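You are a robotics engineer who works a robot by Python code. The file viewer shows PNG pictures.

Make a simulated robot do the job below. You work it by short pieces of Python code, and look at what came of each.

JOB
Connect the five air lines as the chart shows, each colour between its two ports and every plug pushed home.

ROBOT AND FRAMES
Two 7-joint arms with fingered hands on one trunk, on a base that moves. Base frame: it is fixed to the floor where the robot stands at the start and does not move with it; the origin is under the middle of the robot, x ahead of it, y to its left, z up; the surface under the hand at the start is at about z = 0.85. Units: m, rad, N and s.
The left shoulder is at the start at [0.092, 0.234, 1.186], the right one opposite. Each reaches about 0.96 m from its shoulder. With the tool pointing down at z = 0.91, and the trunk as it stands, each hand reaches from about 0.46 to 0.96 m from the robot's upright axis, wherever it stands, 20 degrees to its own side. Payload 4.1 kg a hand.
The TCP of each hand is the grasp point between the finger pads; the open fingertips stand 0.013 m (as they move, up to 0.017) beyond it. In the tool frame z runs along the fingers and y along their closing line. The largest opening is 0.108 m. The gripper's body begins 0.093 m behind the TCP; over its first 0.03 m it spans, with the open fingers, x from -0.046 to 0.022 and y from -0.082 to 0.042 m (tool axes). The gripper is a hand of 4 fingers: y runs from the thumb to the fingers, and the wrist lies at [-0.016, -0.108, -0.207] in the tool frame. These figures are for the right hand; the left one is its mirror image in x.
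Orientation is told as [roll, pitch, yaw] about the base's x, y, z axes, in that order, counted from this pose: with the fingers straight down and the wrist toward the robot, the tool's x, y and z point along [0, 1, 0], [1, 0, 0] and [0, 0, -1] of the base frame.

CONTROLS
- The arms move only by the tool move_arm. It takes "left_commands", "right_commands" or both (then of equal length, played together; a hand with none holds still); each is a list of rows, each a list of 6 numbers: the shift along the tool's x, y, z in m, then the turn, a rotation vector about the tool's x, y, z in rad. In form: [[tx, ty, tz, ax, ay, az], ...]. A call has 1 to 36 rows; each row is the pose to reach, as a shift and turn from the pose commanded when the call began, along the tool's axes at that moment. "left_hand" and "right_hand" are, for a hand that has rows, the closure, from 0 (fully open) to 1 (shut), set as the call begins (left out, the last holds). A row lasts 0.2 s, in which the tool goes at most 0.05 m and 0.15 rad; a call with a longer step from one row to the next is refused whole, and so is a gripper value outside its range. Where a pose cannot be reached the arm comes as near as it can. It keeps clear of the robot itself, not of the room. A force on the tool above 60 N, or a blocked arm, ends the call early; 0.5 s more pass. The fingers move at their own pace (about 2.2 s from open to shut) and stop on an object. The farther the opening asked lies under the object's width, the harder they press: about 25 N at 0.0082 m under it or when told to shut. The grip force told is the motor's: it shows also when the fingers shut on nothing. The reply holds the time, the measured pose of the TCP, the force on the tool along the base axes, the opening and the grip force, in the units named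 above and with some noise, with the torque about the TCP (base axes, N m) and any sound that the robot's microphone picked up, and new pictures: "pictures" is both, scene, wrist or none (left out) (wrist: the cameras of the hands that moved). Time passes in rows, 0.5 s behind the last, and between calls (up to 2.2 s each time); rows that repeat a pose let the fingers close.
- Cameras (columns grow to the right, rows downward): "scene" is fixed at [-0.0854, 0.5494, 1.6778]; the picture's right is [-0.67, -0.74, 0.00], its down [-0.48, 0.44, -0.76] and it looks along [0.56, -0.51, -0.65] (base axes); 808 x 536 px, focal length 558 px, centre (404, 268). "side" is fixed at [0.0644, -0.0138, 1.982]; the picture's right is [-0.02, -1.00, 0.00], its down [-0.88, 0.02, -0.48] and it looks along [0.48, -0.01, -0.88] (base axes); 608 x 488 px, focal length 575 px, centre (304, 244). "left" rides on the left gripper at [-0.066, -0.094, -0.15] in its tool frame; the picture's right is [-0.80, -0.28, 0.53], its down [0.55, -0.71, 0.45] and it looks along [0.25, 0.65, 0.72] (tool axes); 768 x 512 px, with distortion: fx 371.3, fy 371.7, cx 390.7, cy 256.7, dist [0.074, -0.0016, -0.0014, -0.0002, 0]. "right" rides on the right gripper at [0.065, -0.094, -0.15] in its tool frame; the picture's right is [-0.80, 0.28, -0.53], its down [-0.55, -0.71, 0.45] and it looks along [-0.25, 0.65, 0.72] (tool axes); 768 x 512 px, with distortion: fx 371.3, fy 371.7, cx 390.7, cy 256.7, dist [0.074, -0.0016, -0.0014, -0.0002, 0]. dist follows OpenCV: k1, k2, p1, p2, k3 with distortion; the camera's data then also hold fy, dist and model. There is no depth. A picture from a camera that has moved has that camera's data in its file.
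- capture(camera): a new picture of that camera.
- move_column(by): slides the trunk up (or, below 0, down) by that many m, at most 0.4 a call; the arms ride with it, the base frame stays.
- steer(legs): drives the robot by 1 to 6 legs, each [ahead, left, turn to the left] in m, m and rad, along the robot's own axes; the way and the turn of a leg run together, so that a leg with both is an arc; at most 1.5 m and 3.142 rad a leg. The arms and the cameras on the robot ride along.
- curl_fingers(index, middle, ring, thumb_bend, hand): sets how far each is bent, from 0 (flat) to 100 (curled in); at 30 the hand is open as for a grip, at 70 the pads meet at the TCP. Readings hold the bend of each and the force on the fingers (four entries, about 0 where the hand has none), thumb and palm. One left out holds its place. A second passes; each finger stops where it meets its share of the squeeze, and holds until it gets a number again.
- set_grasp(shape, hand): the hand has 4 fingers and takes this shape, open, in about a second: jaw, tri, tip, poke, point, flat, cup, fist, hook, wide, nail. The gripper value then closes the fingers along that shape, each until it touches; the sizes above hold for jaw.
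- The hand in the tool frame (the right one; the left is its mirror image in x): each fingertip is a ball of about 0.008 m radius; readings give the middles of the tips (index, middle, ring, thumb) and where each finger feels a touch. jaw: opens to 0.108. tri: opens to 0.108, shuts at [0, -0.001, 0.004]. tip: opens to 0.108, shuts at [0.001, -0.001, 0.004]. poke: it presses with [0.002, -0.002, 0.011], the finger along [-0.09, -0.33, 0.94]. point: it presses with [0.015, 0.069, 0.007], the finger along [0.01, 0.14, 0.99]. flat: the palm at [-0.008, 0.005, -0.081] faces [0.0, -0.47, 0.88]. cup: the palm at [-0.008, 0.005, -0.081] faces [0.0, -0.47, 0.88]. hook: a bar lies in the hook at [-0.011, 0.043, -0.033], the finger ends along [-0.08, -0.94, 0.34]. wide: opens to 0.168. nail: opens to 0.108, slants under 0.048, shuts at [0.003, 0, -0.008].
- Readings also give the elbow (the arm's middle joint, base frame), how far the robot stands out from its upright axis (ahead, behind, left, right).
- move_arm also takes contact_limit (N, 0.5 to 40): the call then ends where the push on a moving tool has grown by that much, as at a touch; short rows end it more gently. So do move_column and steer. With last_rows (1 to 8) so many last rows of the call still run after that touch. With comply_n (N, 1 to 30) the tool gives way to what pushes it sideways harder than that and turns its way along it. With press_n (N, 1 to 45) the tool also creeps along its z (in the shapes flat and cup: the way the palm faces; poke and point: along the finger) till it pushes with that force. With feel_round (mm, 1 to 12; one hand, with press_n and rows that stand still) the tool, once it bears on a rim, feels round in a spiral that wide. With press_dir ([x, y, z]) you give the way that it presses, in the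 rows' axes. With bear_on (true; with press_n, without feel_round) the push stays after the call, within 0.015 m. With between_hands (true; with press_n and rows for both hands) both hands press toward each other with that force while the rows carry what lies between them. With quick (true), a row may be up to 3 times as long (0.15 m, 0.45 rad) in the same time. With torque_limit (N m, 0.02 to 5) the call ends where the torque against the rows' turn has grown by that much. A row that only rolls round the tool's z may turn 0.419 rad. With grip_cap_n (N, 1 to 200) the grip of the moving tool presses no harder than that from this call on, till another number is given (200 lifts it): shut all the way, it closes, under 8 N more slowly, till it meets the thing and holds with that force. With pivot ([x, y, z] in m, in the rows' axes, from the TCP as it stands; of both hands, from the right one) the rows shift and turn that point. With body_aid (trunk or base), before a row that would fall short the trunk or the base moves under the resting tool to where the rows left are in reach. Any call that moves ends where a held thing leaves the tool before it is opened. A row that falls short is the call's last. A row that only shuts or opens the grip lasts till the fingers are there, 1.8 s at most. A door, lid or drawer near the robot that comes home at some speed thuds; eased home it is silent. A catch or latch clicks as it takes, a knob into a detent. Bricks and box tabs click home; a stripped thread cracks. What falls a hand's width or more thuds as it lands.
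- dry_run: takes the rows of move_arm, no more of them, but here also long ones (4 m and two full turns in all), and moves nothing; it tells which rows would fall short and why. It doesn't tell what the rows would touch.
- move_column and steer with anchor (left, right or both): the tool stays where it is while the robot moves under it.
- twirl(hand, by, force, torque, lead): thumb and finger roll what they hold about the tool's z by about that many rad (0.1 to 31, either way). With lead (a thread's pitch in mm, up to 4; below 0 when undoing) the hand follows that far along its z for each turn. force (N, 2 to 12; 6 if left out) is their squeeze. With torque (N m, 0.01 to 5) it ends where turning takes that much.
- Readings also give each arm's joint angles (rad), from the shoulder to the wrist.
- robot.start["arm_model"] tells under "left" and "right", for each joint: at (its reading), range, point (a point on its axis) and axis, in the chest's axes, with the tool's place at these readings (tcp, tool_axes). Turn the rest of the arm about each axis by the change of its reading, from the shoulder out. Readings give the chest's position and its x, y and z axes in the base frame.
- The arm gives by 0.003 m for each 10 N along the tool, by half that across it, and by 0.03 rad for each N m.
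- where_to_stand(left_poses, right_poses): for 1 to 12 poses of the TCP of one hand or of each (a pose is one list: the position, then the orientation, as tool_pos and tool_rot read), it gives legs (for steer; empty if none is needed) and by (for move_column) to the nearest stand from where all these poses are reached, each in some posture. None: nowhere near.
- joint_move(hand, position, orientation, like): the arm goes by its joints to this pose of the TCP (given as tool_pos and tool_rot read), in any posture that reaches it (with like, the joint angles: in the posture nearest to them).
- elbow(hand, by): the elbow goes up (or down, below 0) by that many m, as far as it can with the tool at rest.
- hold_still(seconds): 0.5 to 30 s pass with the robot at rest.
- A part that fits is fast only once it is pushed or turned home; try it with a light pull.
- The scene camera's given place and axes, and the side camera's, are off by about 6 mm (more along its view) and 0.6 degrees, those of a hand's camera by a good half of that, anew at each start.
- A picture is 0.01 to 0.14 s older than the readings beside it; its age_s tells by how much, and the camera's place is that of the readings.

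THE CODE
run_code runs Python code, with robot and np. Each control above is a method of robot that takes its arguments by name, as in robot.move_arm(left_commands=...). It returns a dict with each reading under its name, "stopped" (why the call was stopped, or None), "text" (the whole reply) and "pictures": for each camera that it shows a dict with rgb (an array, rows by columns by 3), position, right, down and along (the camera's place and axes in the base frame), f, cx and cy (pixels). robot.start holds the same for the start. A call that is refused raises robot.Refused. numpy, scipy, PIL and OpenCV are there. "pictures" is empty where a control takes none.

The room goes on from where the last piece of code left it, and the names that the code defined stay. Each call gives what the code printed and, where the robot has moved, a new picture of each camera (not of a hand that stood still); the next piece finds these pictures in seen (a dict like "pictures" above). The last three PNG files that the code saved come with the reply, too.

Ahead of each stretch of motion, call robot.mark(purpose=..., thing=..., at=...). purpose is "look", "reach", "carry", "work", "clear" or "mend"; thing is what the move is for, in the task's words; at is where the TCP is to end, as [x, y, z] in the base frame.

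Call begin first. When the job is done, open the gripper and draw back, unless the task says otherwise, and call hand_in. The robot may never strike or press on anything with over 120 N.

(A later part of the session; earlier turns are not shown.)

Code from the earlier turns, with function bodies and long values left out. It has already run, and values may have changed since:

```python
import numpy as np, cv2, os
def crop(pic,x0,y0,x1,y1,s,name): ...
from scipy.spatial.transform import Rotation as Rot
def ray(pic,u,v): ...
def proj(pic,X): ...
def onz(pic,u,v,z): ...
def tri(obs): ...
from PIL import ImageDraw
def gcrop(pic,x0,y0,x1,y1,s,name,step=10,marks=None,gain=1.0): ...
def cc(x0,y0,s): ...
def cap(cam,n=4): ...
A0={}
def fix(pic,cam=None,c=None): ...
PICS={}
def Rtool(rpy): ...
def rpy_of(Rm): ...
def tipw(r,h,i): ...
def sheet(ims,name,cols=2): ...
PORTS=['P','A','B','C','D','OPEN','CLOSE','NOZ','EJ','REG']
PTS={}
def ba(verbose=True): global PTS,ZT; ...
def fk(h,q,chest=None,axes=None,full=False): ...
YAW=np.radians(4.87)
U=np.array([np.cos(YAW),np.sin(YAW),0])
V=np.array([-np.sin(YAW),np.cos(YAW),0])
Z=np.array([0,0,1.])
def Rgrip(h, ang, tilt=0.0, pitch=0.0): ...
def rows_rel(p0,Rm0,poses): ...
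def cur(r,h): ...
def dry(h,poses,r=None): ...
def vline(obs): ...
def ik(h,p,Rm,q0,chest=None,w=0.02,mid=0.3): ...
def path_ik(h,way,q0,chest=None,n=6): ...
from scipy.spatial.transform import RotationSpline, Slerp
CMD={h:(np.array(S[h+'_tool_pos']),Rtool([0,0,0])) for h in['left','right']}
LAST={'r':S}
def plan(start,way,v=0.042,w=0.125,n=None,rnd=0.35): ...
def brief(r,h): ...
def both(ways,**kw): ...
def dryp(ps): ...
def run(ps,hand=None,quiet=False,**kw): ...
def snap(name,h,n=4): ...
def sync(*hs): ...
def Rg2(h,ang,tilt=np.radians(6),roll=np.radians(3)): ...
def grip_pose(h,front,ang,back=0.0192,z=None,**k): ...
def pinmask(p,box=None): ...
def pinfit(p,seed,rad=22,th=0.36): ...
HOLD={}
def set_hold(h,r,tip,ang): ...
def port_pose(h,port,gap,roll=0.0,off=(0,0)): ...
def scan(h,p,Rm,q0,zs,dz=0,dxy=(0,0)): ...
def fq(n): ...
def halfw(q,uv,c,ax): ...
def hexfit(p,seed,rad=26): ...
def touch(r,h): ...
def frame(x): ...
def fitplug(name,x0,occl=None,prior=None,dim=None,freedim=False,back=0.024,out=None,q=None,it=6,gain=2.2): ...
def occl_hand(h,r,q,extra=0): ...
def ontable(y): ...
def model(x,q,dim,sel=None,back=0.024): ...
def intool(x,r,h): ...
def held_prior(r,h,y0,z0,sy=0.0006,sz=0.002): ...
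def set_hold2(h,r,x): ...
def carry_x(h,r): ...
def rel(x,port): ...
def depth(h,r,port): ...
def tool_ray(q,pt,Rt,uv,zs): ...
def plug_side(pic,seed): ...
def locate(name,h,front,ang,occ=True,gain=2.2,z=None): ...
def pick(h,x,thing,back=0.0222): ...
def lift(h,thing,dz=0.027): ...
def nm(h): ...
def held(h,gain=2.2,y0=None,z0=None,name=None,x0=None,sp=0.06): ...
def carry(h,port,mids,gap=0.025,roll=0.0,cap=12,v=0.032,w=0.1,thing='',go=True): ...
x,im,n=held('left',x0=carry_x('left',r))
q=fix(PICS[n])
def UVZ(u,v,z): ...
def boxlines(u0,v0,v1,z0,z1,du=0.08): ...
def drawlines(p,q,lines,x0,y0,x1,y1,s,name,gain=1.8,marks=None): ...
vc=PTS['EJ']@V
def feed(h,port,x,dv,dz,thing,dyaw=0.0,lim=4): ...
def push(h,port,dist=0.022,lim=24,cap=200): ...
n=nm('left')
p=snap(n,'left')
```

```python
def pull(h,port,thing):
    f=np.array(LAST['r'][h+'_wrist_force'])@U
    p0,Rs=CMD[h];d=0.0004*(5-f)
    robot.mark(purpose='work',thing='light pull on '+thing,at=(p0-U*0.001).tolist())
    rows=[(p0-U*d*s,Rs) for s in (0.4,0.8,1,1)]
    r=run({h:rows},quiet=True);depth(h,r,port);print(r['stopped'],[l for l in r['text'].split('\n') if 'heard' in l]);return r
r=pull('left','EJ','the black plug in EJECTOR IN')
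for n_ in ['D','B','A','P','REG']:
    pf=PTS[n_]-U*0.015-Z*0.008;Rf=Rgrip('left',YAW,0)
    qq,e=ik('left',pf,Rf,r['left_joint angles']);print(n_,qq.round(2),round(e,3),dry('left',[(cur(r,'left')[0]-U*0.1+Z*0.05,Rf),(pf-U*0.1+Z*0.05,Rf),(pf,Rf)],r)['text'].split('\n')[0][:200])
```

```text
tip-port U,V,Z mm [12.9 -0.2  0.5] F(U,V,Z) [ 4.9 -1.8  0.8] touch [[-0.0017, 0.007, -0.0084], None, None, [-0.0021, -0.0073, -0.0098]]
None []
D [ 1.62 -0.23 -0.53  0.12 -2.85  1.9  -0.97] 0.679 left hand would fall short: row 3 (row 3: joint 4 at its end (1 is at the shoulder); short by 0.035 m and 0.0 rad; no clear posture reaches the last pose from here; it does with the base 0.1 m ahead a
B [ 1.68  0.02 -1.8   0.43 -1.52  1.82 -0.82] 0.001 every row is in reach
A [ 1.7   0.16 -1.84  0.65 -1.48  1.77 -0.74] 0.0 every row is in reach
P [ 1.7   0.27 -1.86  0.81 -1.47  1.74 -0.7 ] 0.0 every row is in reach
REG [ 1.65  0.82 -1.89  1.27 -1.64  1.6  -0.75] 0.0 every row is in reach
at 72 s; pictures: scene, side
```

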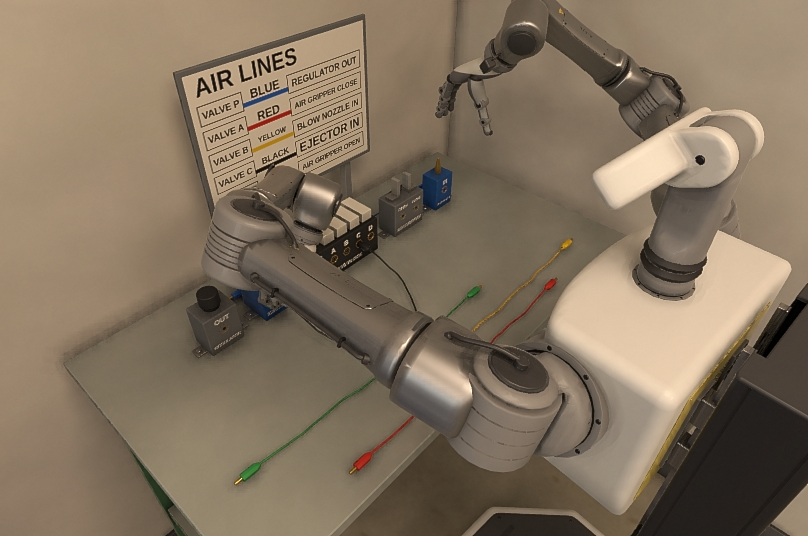

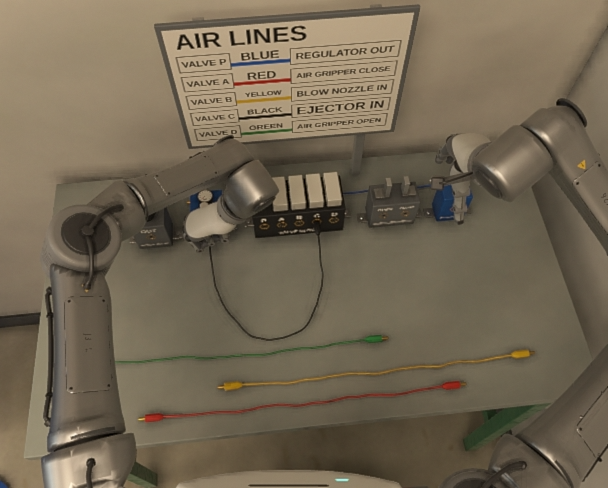

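```python
def release_rows(h,way,n=None,v=0.042,w=0.125):
    p0,Rs=cur(LAST['r'],h);Rs=CMD[h][1]
    f=np.array(LAST['r'][h+'_wrist_force']);pa=CMD[h][0]+U*np.clip(f@U,-10,10)*0.0003
    head=[(pa,Rs)]*2+[(pa+Z*0.006-U*0.001,Rs),(pa+Z*0.02-U*0.006,Rs)]
    return head+plan(head[-1],way,v=v,w=w,n=None if n is None else n-4)
def hover(h,front,ang,z=0.893):
    av=np.array([np.cos(ang),np.sin(ang),0]);p=np.array(front,float)-av*0.0222;p[2]=z;return p,Rgrip(h,ang,0.0)
frG=np.array([0.4522,-0.1838,0.8585]);angG=np.radians(-85.5)
pH,RH=hover('right',frG,angG)
sync('right')
wayR=[(np.array([0.52,-0.24,1.04]),Rgrip('right',YAW,0)),(pH+Z*0.04,RH),(pH,RH)]
rowsR=plan(CMD['right'],wayR)
parkL=(np.array([0.50,0.52,1.02]),Rgrip('left',np.radians(30),0))
pl=CMD['left'][0]
rowsL=release_rows('left',[(pl-U*0.07+Z*0.09+V*0.05,CMD['left'][1]),parkL],n=len(rowsR))
print(len(rowsR),dryp({'left':rowsL,'right':rowsR}))
o=path_ik('right',wayR,LAST['r']['right_joint angles'],n=8);print(o)
o=path_ik('left',[parkL],LAST['r']['left_joint angles']);print(o)
```

```text
28 every row is in reach
left fingertips at the last pose, as now bent (base frame): [[0.497, 0.532, 1.027], [0.494, 0.513, 1.082], [0.48, 0.503, 1.09], [0.508, 0.511, 1.029]]
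right fingertips at the last pose, as now bent (base frame): [[0.389, -0.173, 0.89], [0.386, -0.154, 0.89], [0.385, -0.136, 0.894], [0.509, -0.148, 0.892]]
[(array([ 2.0695,  0.9944, -1.9904,  1.8801, -1.4402,  1.6623, -0.5646]), np.float64(5.043474963030476e-05), array([ 0.3699, -0.4018,  1.3975])), (array([ 1.6549,  0.914 , -1.8574,  1.7188, -0.8645,  1.4865,  0.7968]), np.float64(2.8868633279586267e-05), array([ 0.4217, -0.4138,  1.2673])), (array([ 1.5345,  0.8869, -1.7862,  1.6857, -0.9548,  1.4871,  0.8201]), np.float64(3.4755080687622215e-05), array([ 0.4273, -0.4167,  1.2258]))]
[(array([ 1.8586,  1.4962, -2.0014,  1.6291, -1.6014,  1.7947, -0.6971]), np.float64(7.93701916361894e-05), array([0.2545, 0.5512, 1.3308]))]
at 72 s; pictures: scene, side
```

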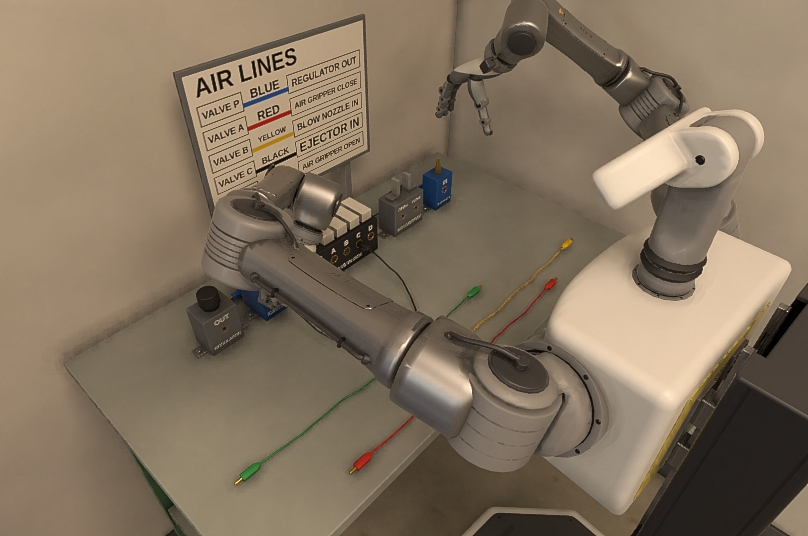

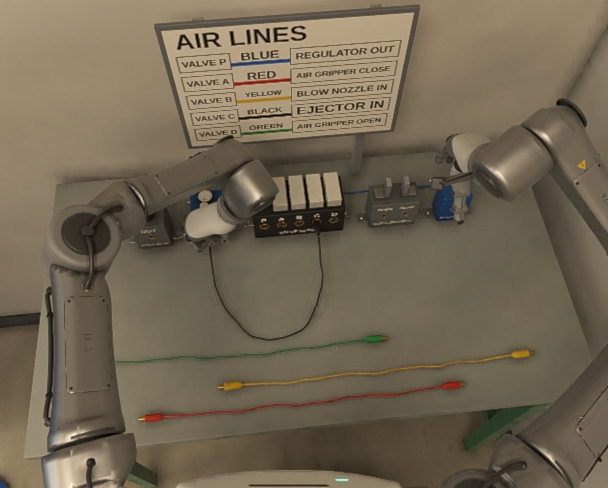

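```python
parkL=(np.array([0.50,0.52,1.02]),Rgrip('left',np.radians(70),0))
robot.mark(purpose='clear',thing='black air line plug in EJECTOR IN',at=parkL[0].tolist())
r=robot.set_grasp(shape='nail',hand='right');LAST['r']=r;sync('right')
rowsL=release_rows('left',[(pl-U*0.07+Z*0.09+V*0.05,CMD['left'][1]),parkL])
rowsR=plan(CMD['right'],[(np.array([0.53,-0.235,1.0]),Rgrip('right',YAW+0.15,0))],n=len(rowsL))
txt=dryp({'left':rowsL,'right':rowsR});print(len(rowsL),txt.split('\n')[0])
r=run({'left':rowsL,'right':rowsR},hand={'left':0.77,'right':0.77})
nR=nm('right');p=snap(nR,'right');q=fix(p)
print({k:proj(q,PTS[k]).round(1) for k in PORTS})
gcrop(p,0,0,768,512,2,'a.png',40,gain=1.3,marks=[proj(q,PTS[k]) for k in PORTS[:8]])
sc,_=cap('scene',8);gcrop(sc,240,215,400,330,8,'b.png',10,gain=1.8)
```

```text
18 every row is in reach
left t 78.0 pos [0.4993 0.5219 1.0192] rpy [  0.2  -0.1 160.3] err mm [-0.7  1.9 -0.8] rot err [-0.12  0.17  0.26] F [0.0, -0.3, -0.5] T [0.01, -0.02, 0.0] w 0.0257 g 0.0
   q [1.778, 1.428, -2.019, 1.365, -1.262, 1.915, -0.229] elbow [0.2778, 0.5439, 1.3203] ff [0.0, 0.1, 0.0, 0.1, 0.0, 0.0]
   tips [[-0.0011, 0.0213, -0.0072], [0.0087, -0.004, -0.0509], [0.0274, -0.0082, -0.0597], [-0.0003, -0.0215, -0.009]] stopped: None
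    ["left joints allow a turn about the tool's z of: [2.793, -3.316]", "right joints allow a turn about the tool's z of: [4.189, -1.92]"]
right t 78.0 pos [ 0.5283 -0.2331  1.0016] rpy [  0.1  -0.2 -76.4] err mm [-1.7  1.9  1.6] rot err [-0.15 -0.1   0.16] F [0.3, -1.1, 0.1] T [0.02, 0.0, -0.03] w 0.0252 g 0.0
   q [1.789, 1.021, -1.679, 1.936, -1.667, 1.801, -0.609] elbow [0.3921, -0.4314, 1.3264] ff [0.0, 0.0, 0.0, 0.0, 0.1, 0.0]
   tips [[0.0022, 0.02, -0.0074], [-0.0101, -0.0046, -0.0511], [-0.0271, -0.0081, -0.0592], [-0.0003, -0.0214, -0.009]] stopped: None
    ["left joints allow a turn about the tool's z of: [2.793, -3.316]", "right joints allow a turn about the tool's z of: [4.189, -1.92]"]
{'P': array([1078.5,  -37.4]), 'A': array([-2548.9,  1191.4]), 'B': array([-1322.3,   691.7]), 'C': array([-702.7,  455.9]), 'D': array([-378.4,  334.9]), 'OPEN': array([ 17. , 182.2]), 'CLOSE': array([100.5, 148.1]), 'NOZ': array([222.2,  95.6]), 'EJ': array([-53192.2,  28577.7]), 'REG': array([ 2644.6, -1217.2])}
at 78 s; pictures: scene, right, left, side, a.png, b.png
```

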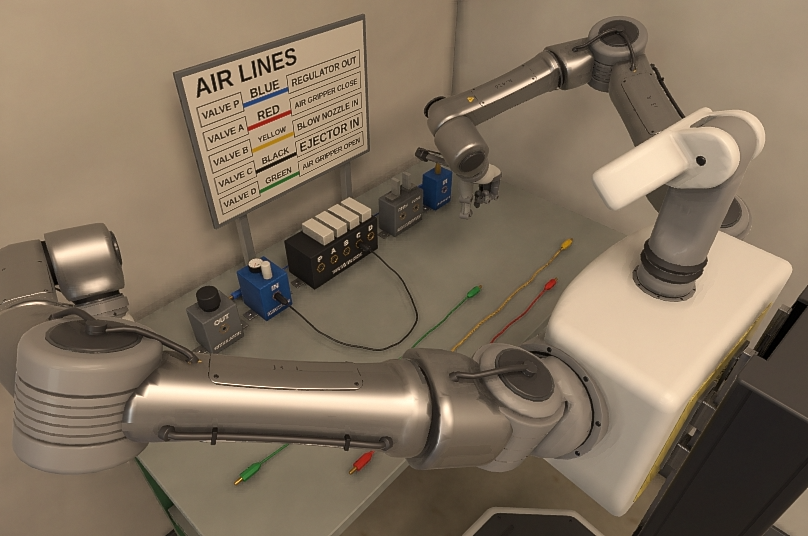

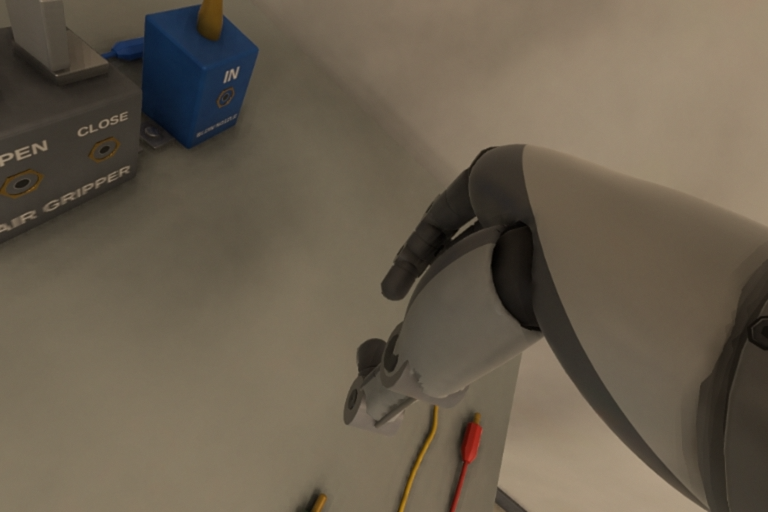

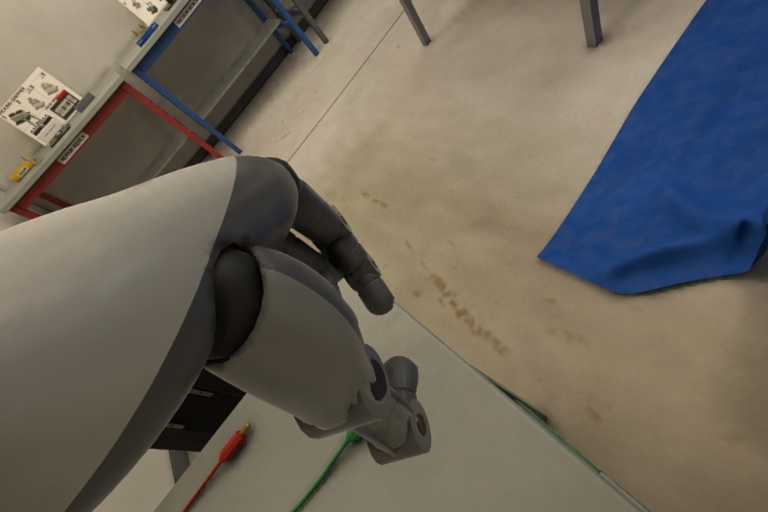

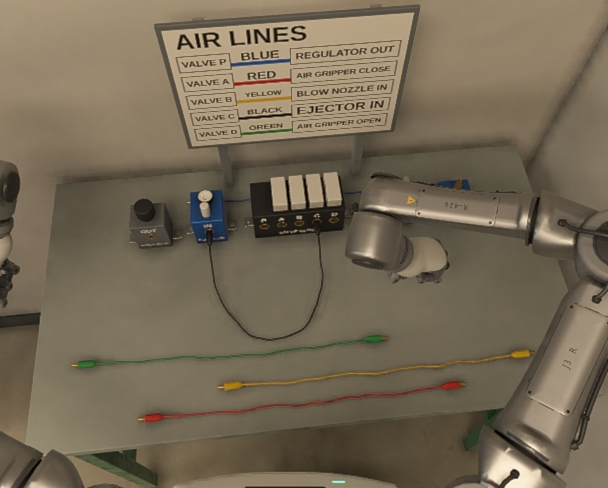

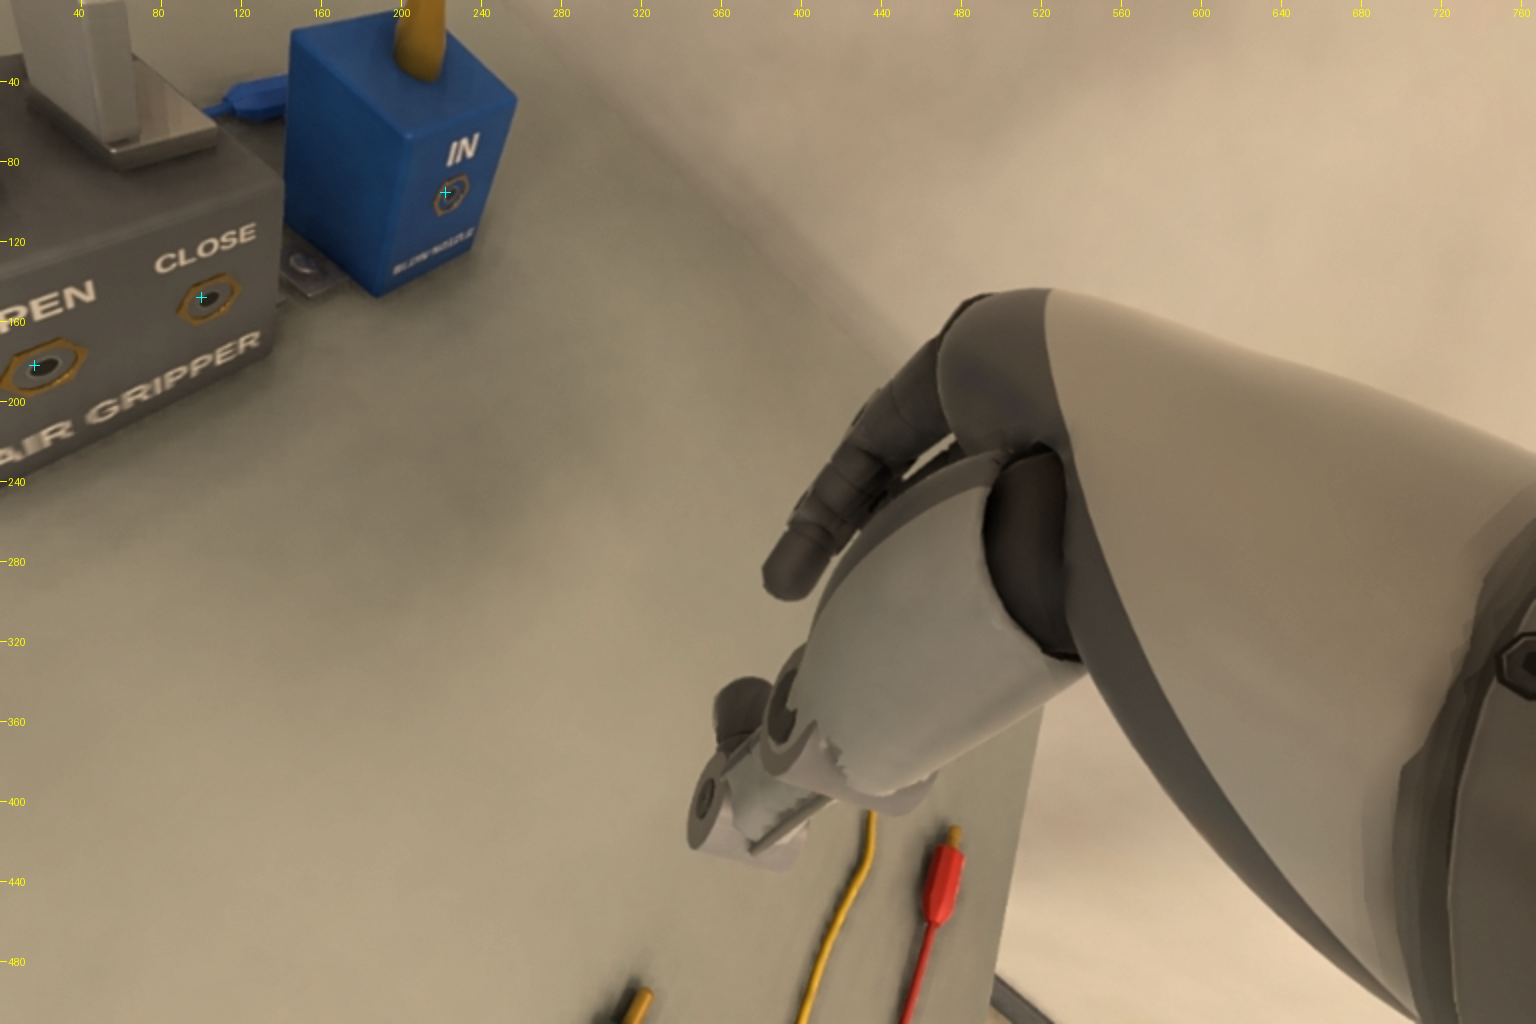

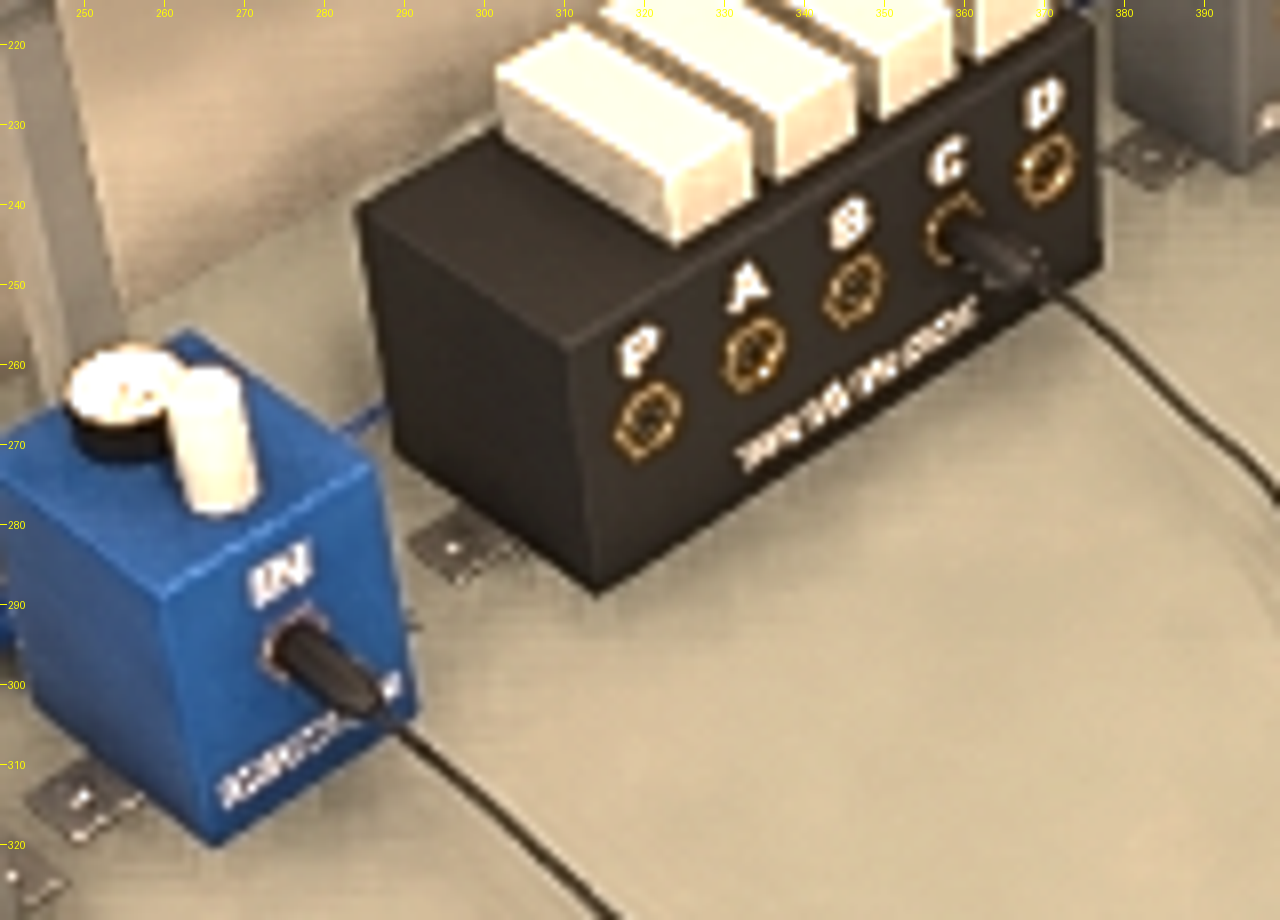

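```python
p=PICS[nR]
sheet([gcrop(p,0,130,130,205,6,None,10,gain=1.6),gcrop(p,95,20,260,125,5,None,10,gain=1.8),gcrop(p,370,255,430,310,8,None,10,gain=1.6,marks=[proj(q,tipw(r,'right',0))]),gcrop(p,290,470,350,512,10,None,10,gain=1.4)],'a.png')
for k,sd_ in [('OPEN',(21,183)),('CLOSE',(104,149)),('NOZ',(225,97))]: print(k,hexfit(p,sd_,rad=26 if k!='NOZ' else 13))
robot.mark(purpose='reach',thing='green air line, right plug',at=pH.tolist())
sync('right');r=run(both({'right':[(pH+Z*0.03,RH),(pH,RH)]}))
nR2=nm('right');p2=snap(nR2,'right');x,im=locate(nR2,'right',frG,angG,gain=1.6);im.save('b.png')
```

```text
OPEN [ 20.8948 183.5874]
CLOSE [104.0763 149.3659]
NOZ [224.9694  96.827 ]
right t 81.7 pos [ 0.4509 -0.1583  0.8921] rpy [   0.2   -0.3 -175.5] err mm [ 0.4  3.4 -0.9] rot err [-0.25  0.27  0.  ] F [-0.3, 0.2, -0.5] T [0.01, -0.03, 0.03] w 0.0252 g 0.1
   q [1.627, 0.876, -1.916, 1.709, -0.885, 1.41, 0.778] elbow [0.4292, -0.4066, 1.2532] ff [0.0, 0.0, 0.0, 0.1, 0.0, 0.0]
   tips [[0.0022, 0.02, -0.0074], [-0.0086, -0.0043, -0.0509], [-0.0271, -0.0081, -0.0592], [-0.0003, -0.0214, -0.009]] stopped: None
    ["right joints allow a turn about the tool's z of: [2.094, -5.061]"]
R27 front [ 0.4567 -0.1805  0.8585] yaw/pitch/roll [-85.4  -0.    4.2] sd [0.1 0.1 0.1] [0.4 0.2 1.4] n 134 rms 0.76 
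in tool (array([ 0.0225, -0.0042,  0.0336]), array([ 1.    , -0.0016,  0.0046]))
at 82 s; pictures: scene, right, side, a.png, b.png
```

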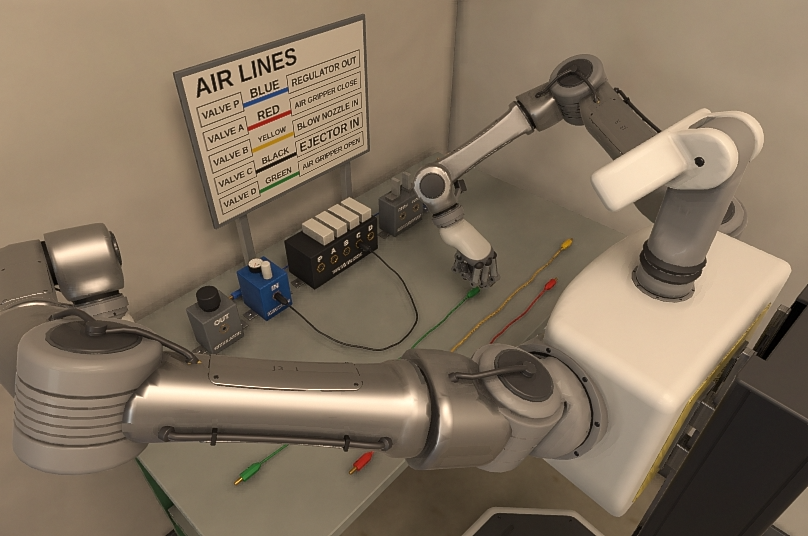

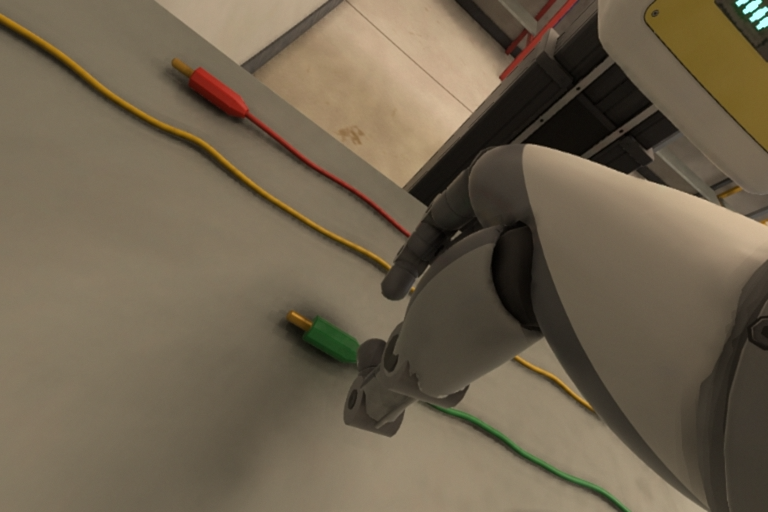

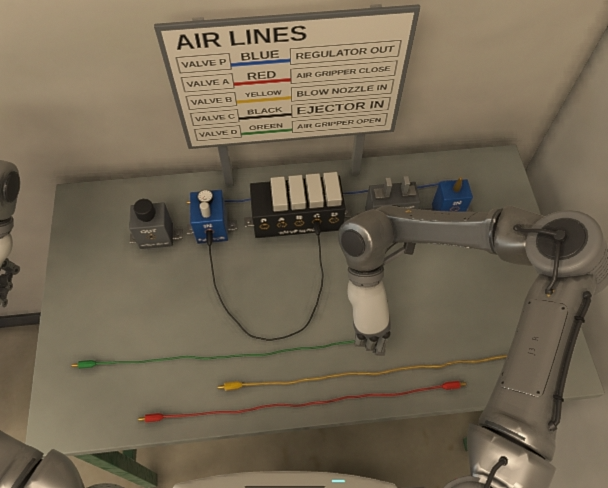

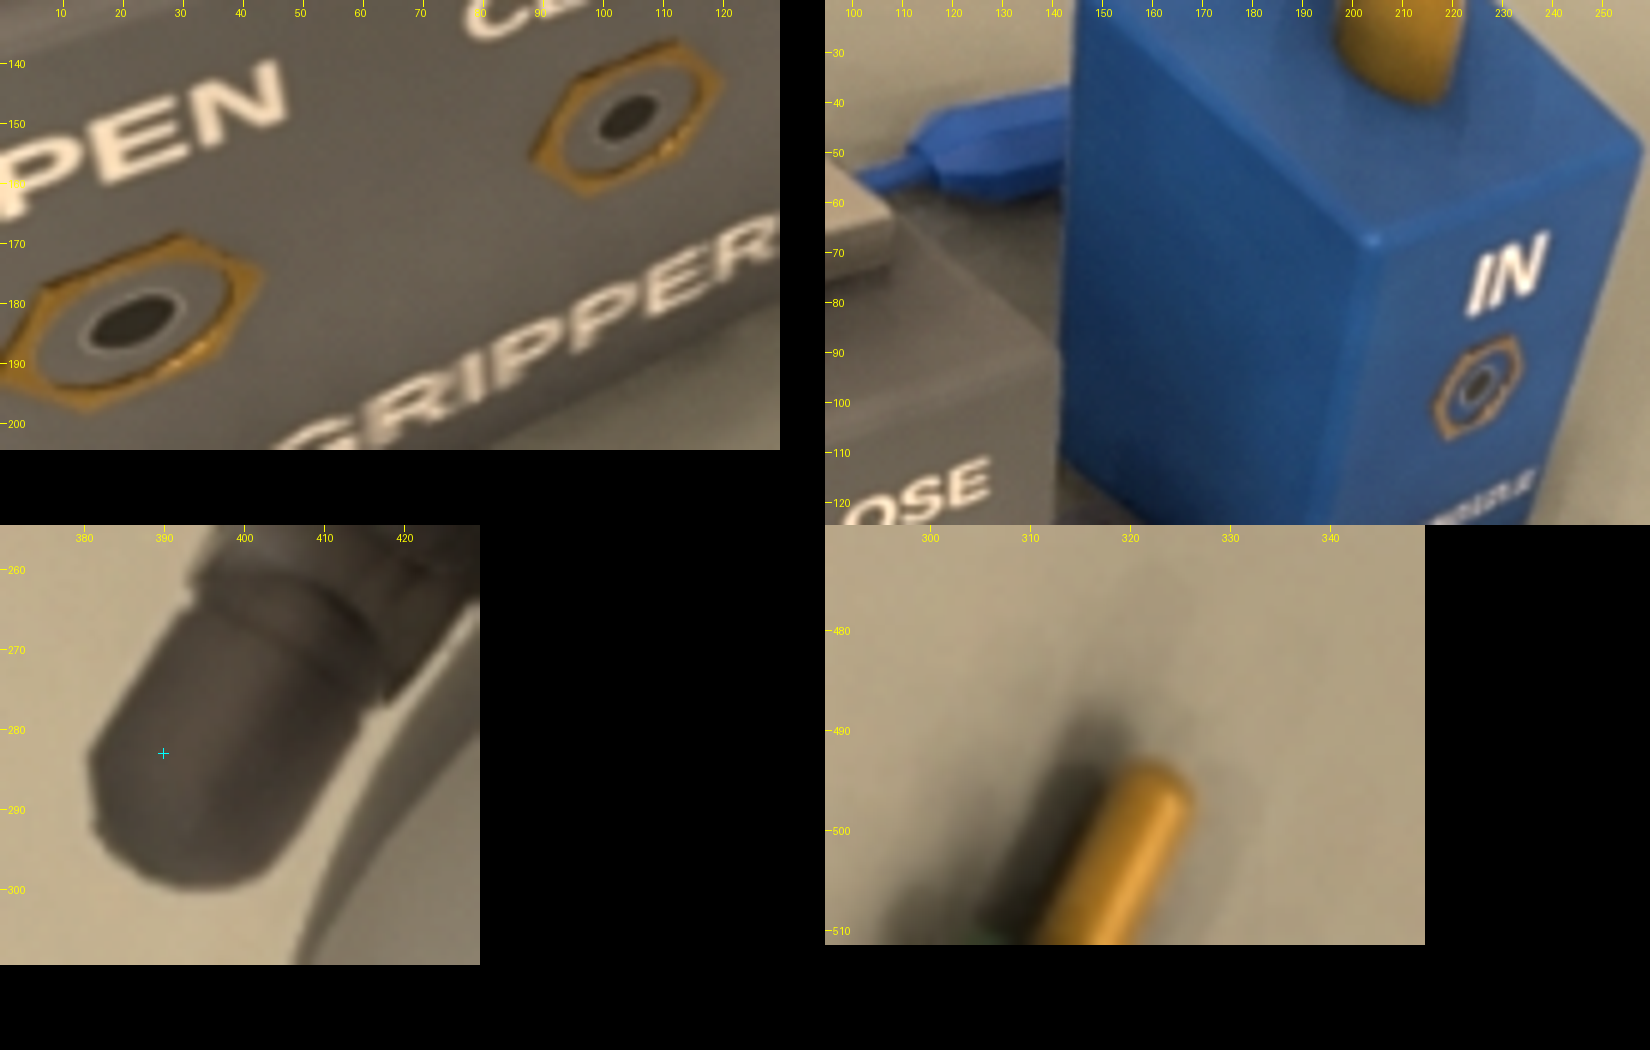

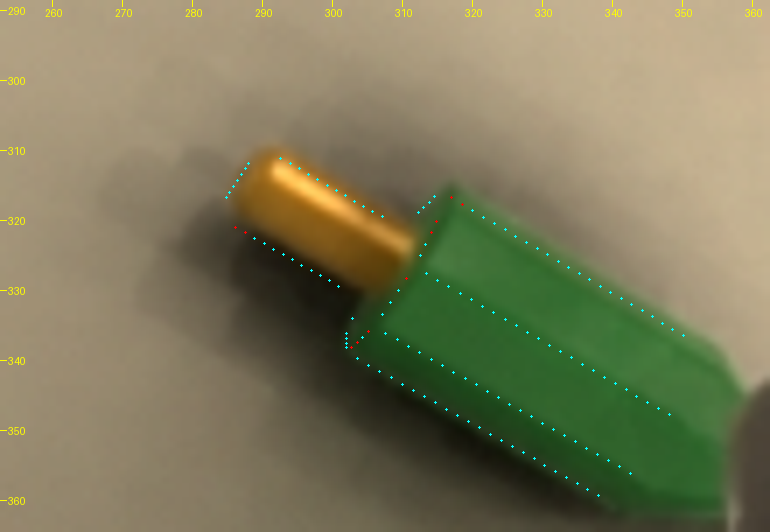

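```python
sheet([gcrop(PICS[nR],455,400,500,470,10,None,10,gain=1.5),gcrop(PICS[nR2],160,45,260,125,8,None,10,gain=1.5),gcrop(A0['side'],430,370,480,400,16,None,10,gain=1.4),gcrop(A0['scene'],535,268,570,300,20,None,10,gain=1.3)],'a.png')
sheet([gcrop(PICS[nR2],275,300,365,370,10,None,10,gain=2),gcrop(A0['side'],355,328,400,350,16,None,10,gain=1.4),gcrop(A0['scene'],458,278,490,304,20,None,10,gain=1.3)],'b.png')
```

```text
at 82 s; pictures: a.png, b.png
```

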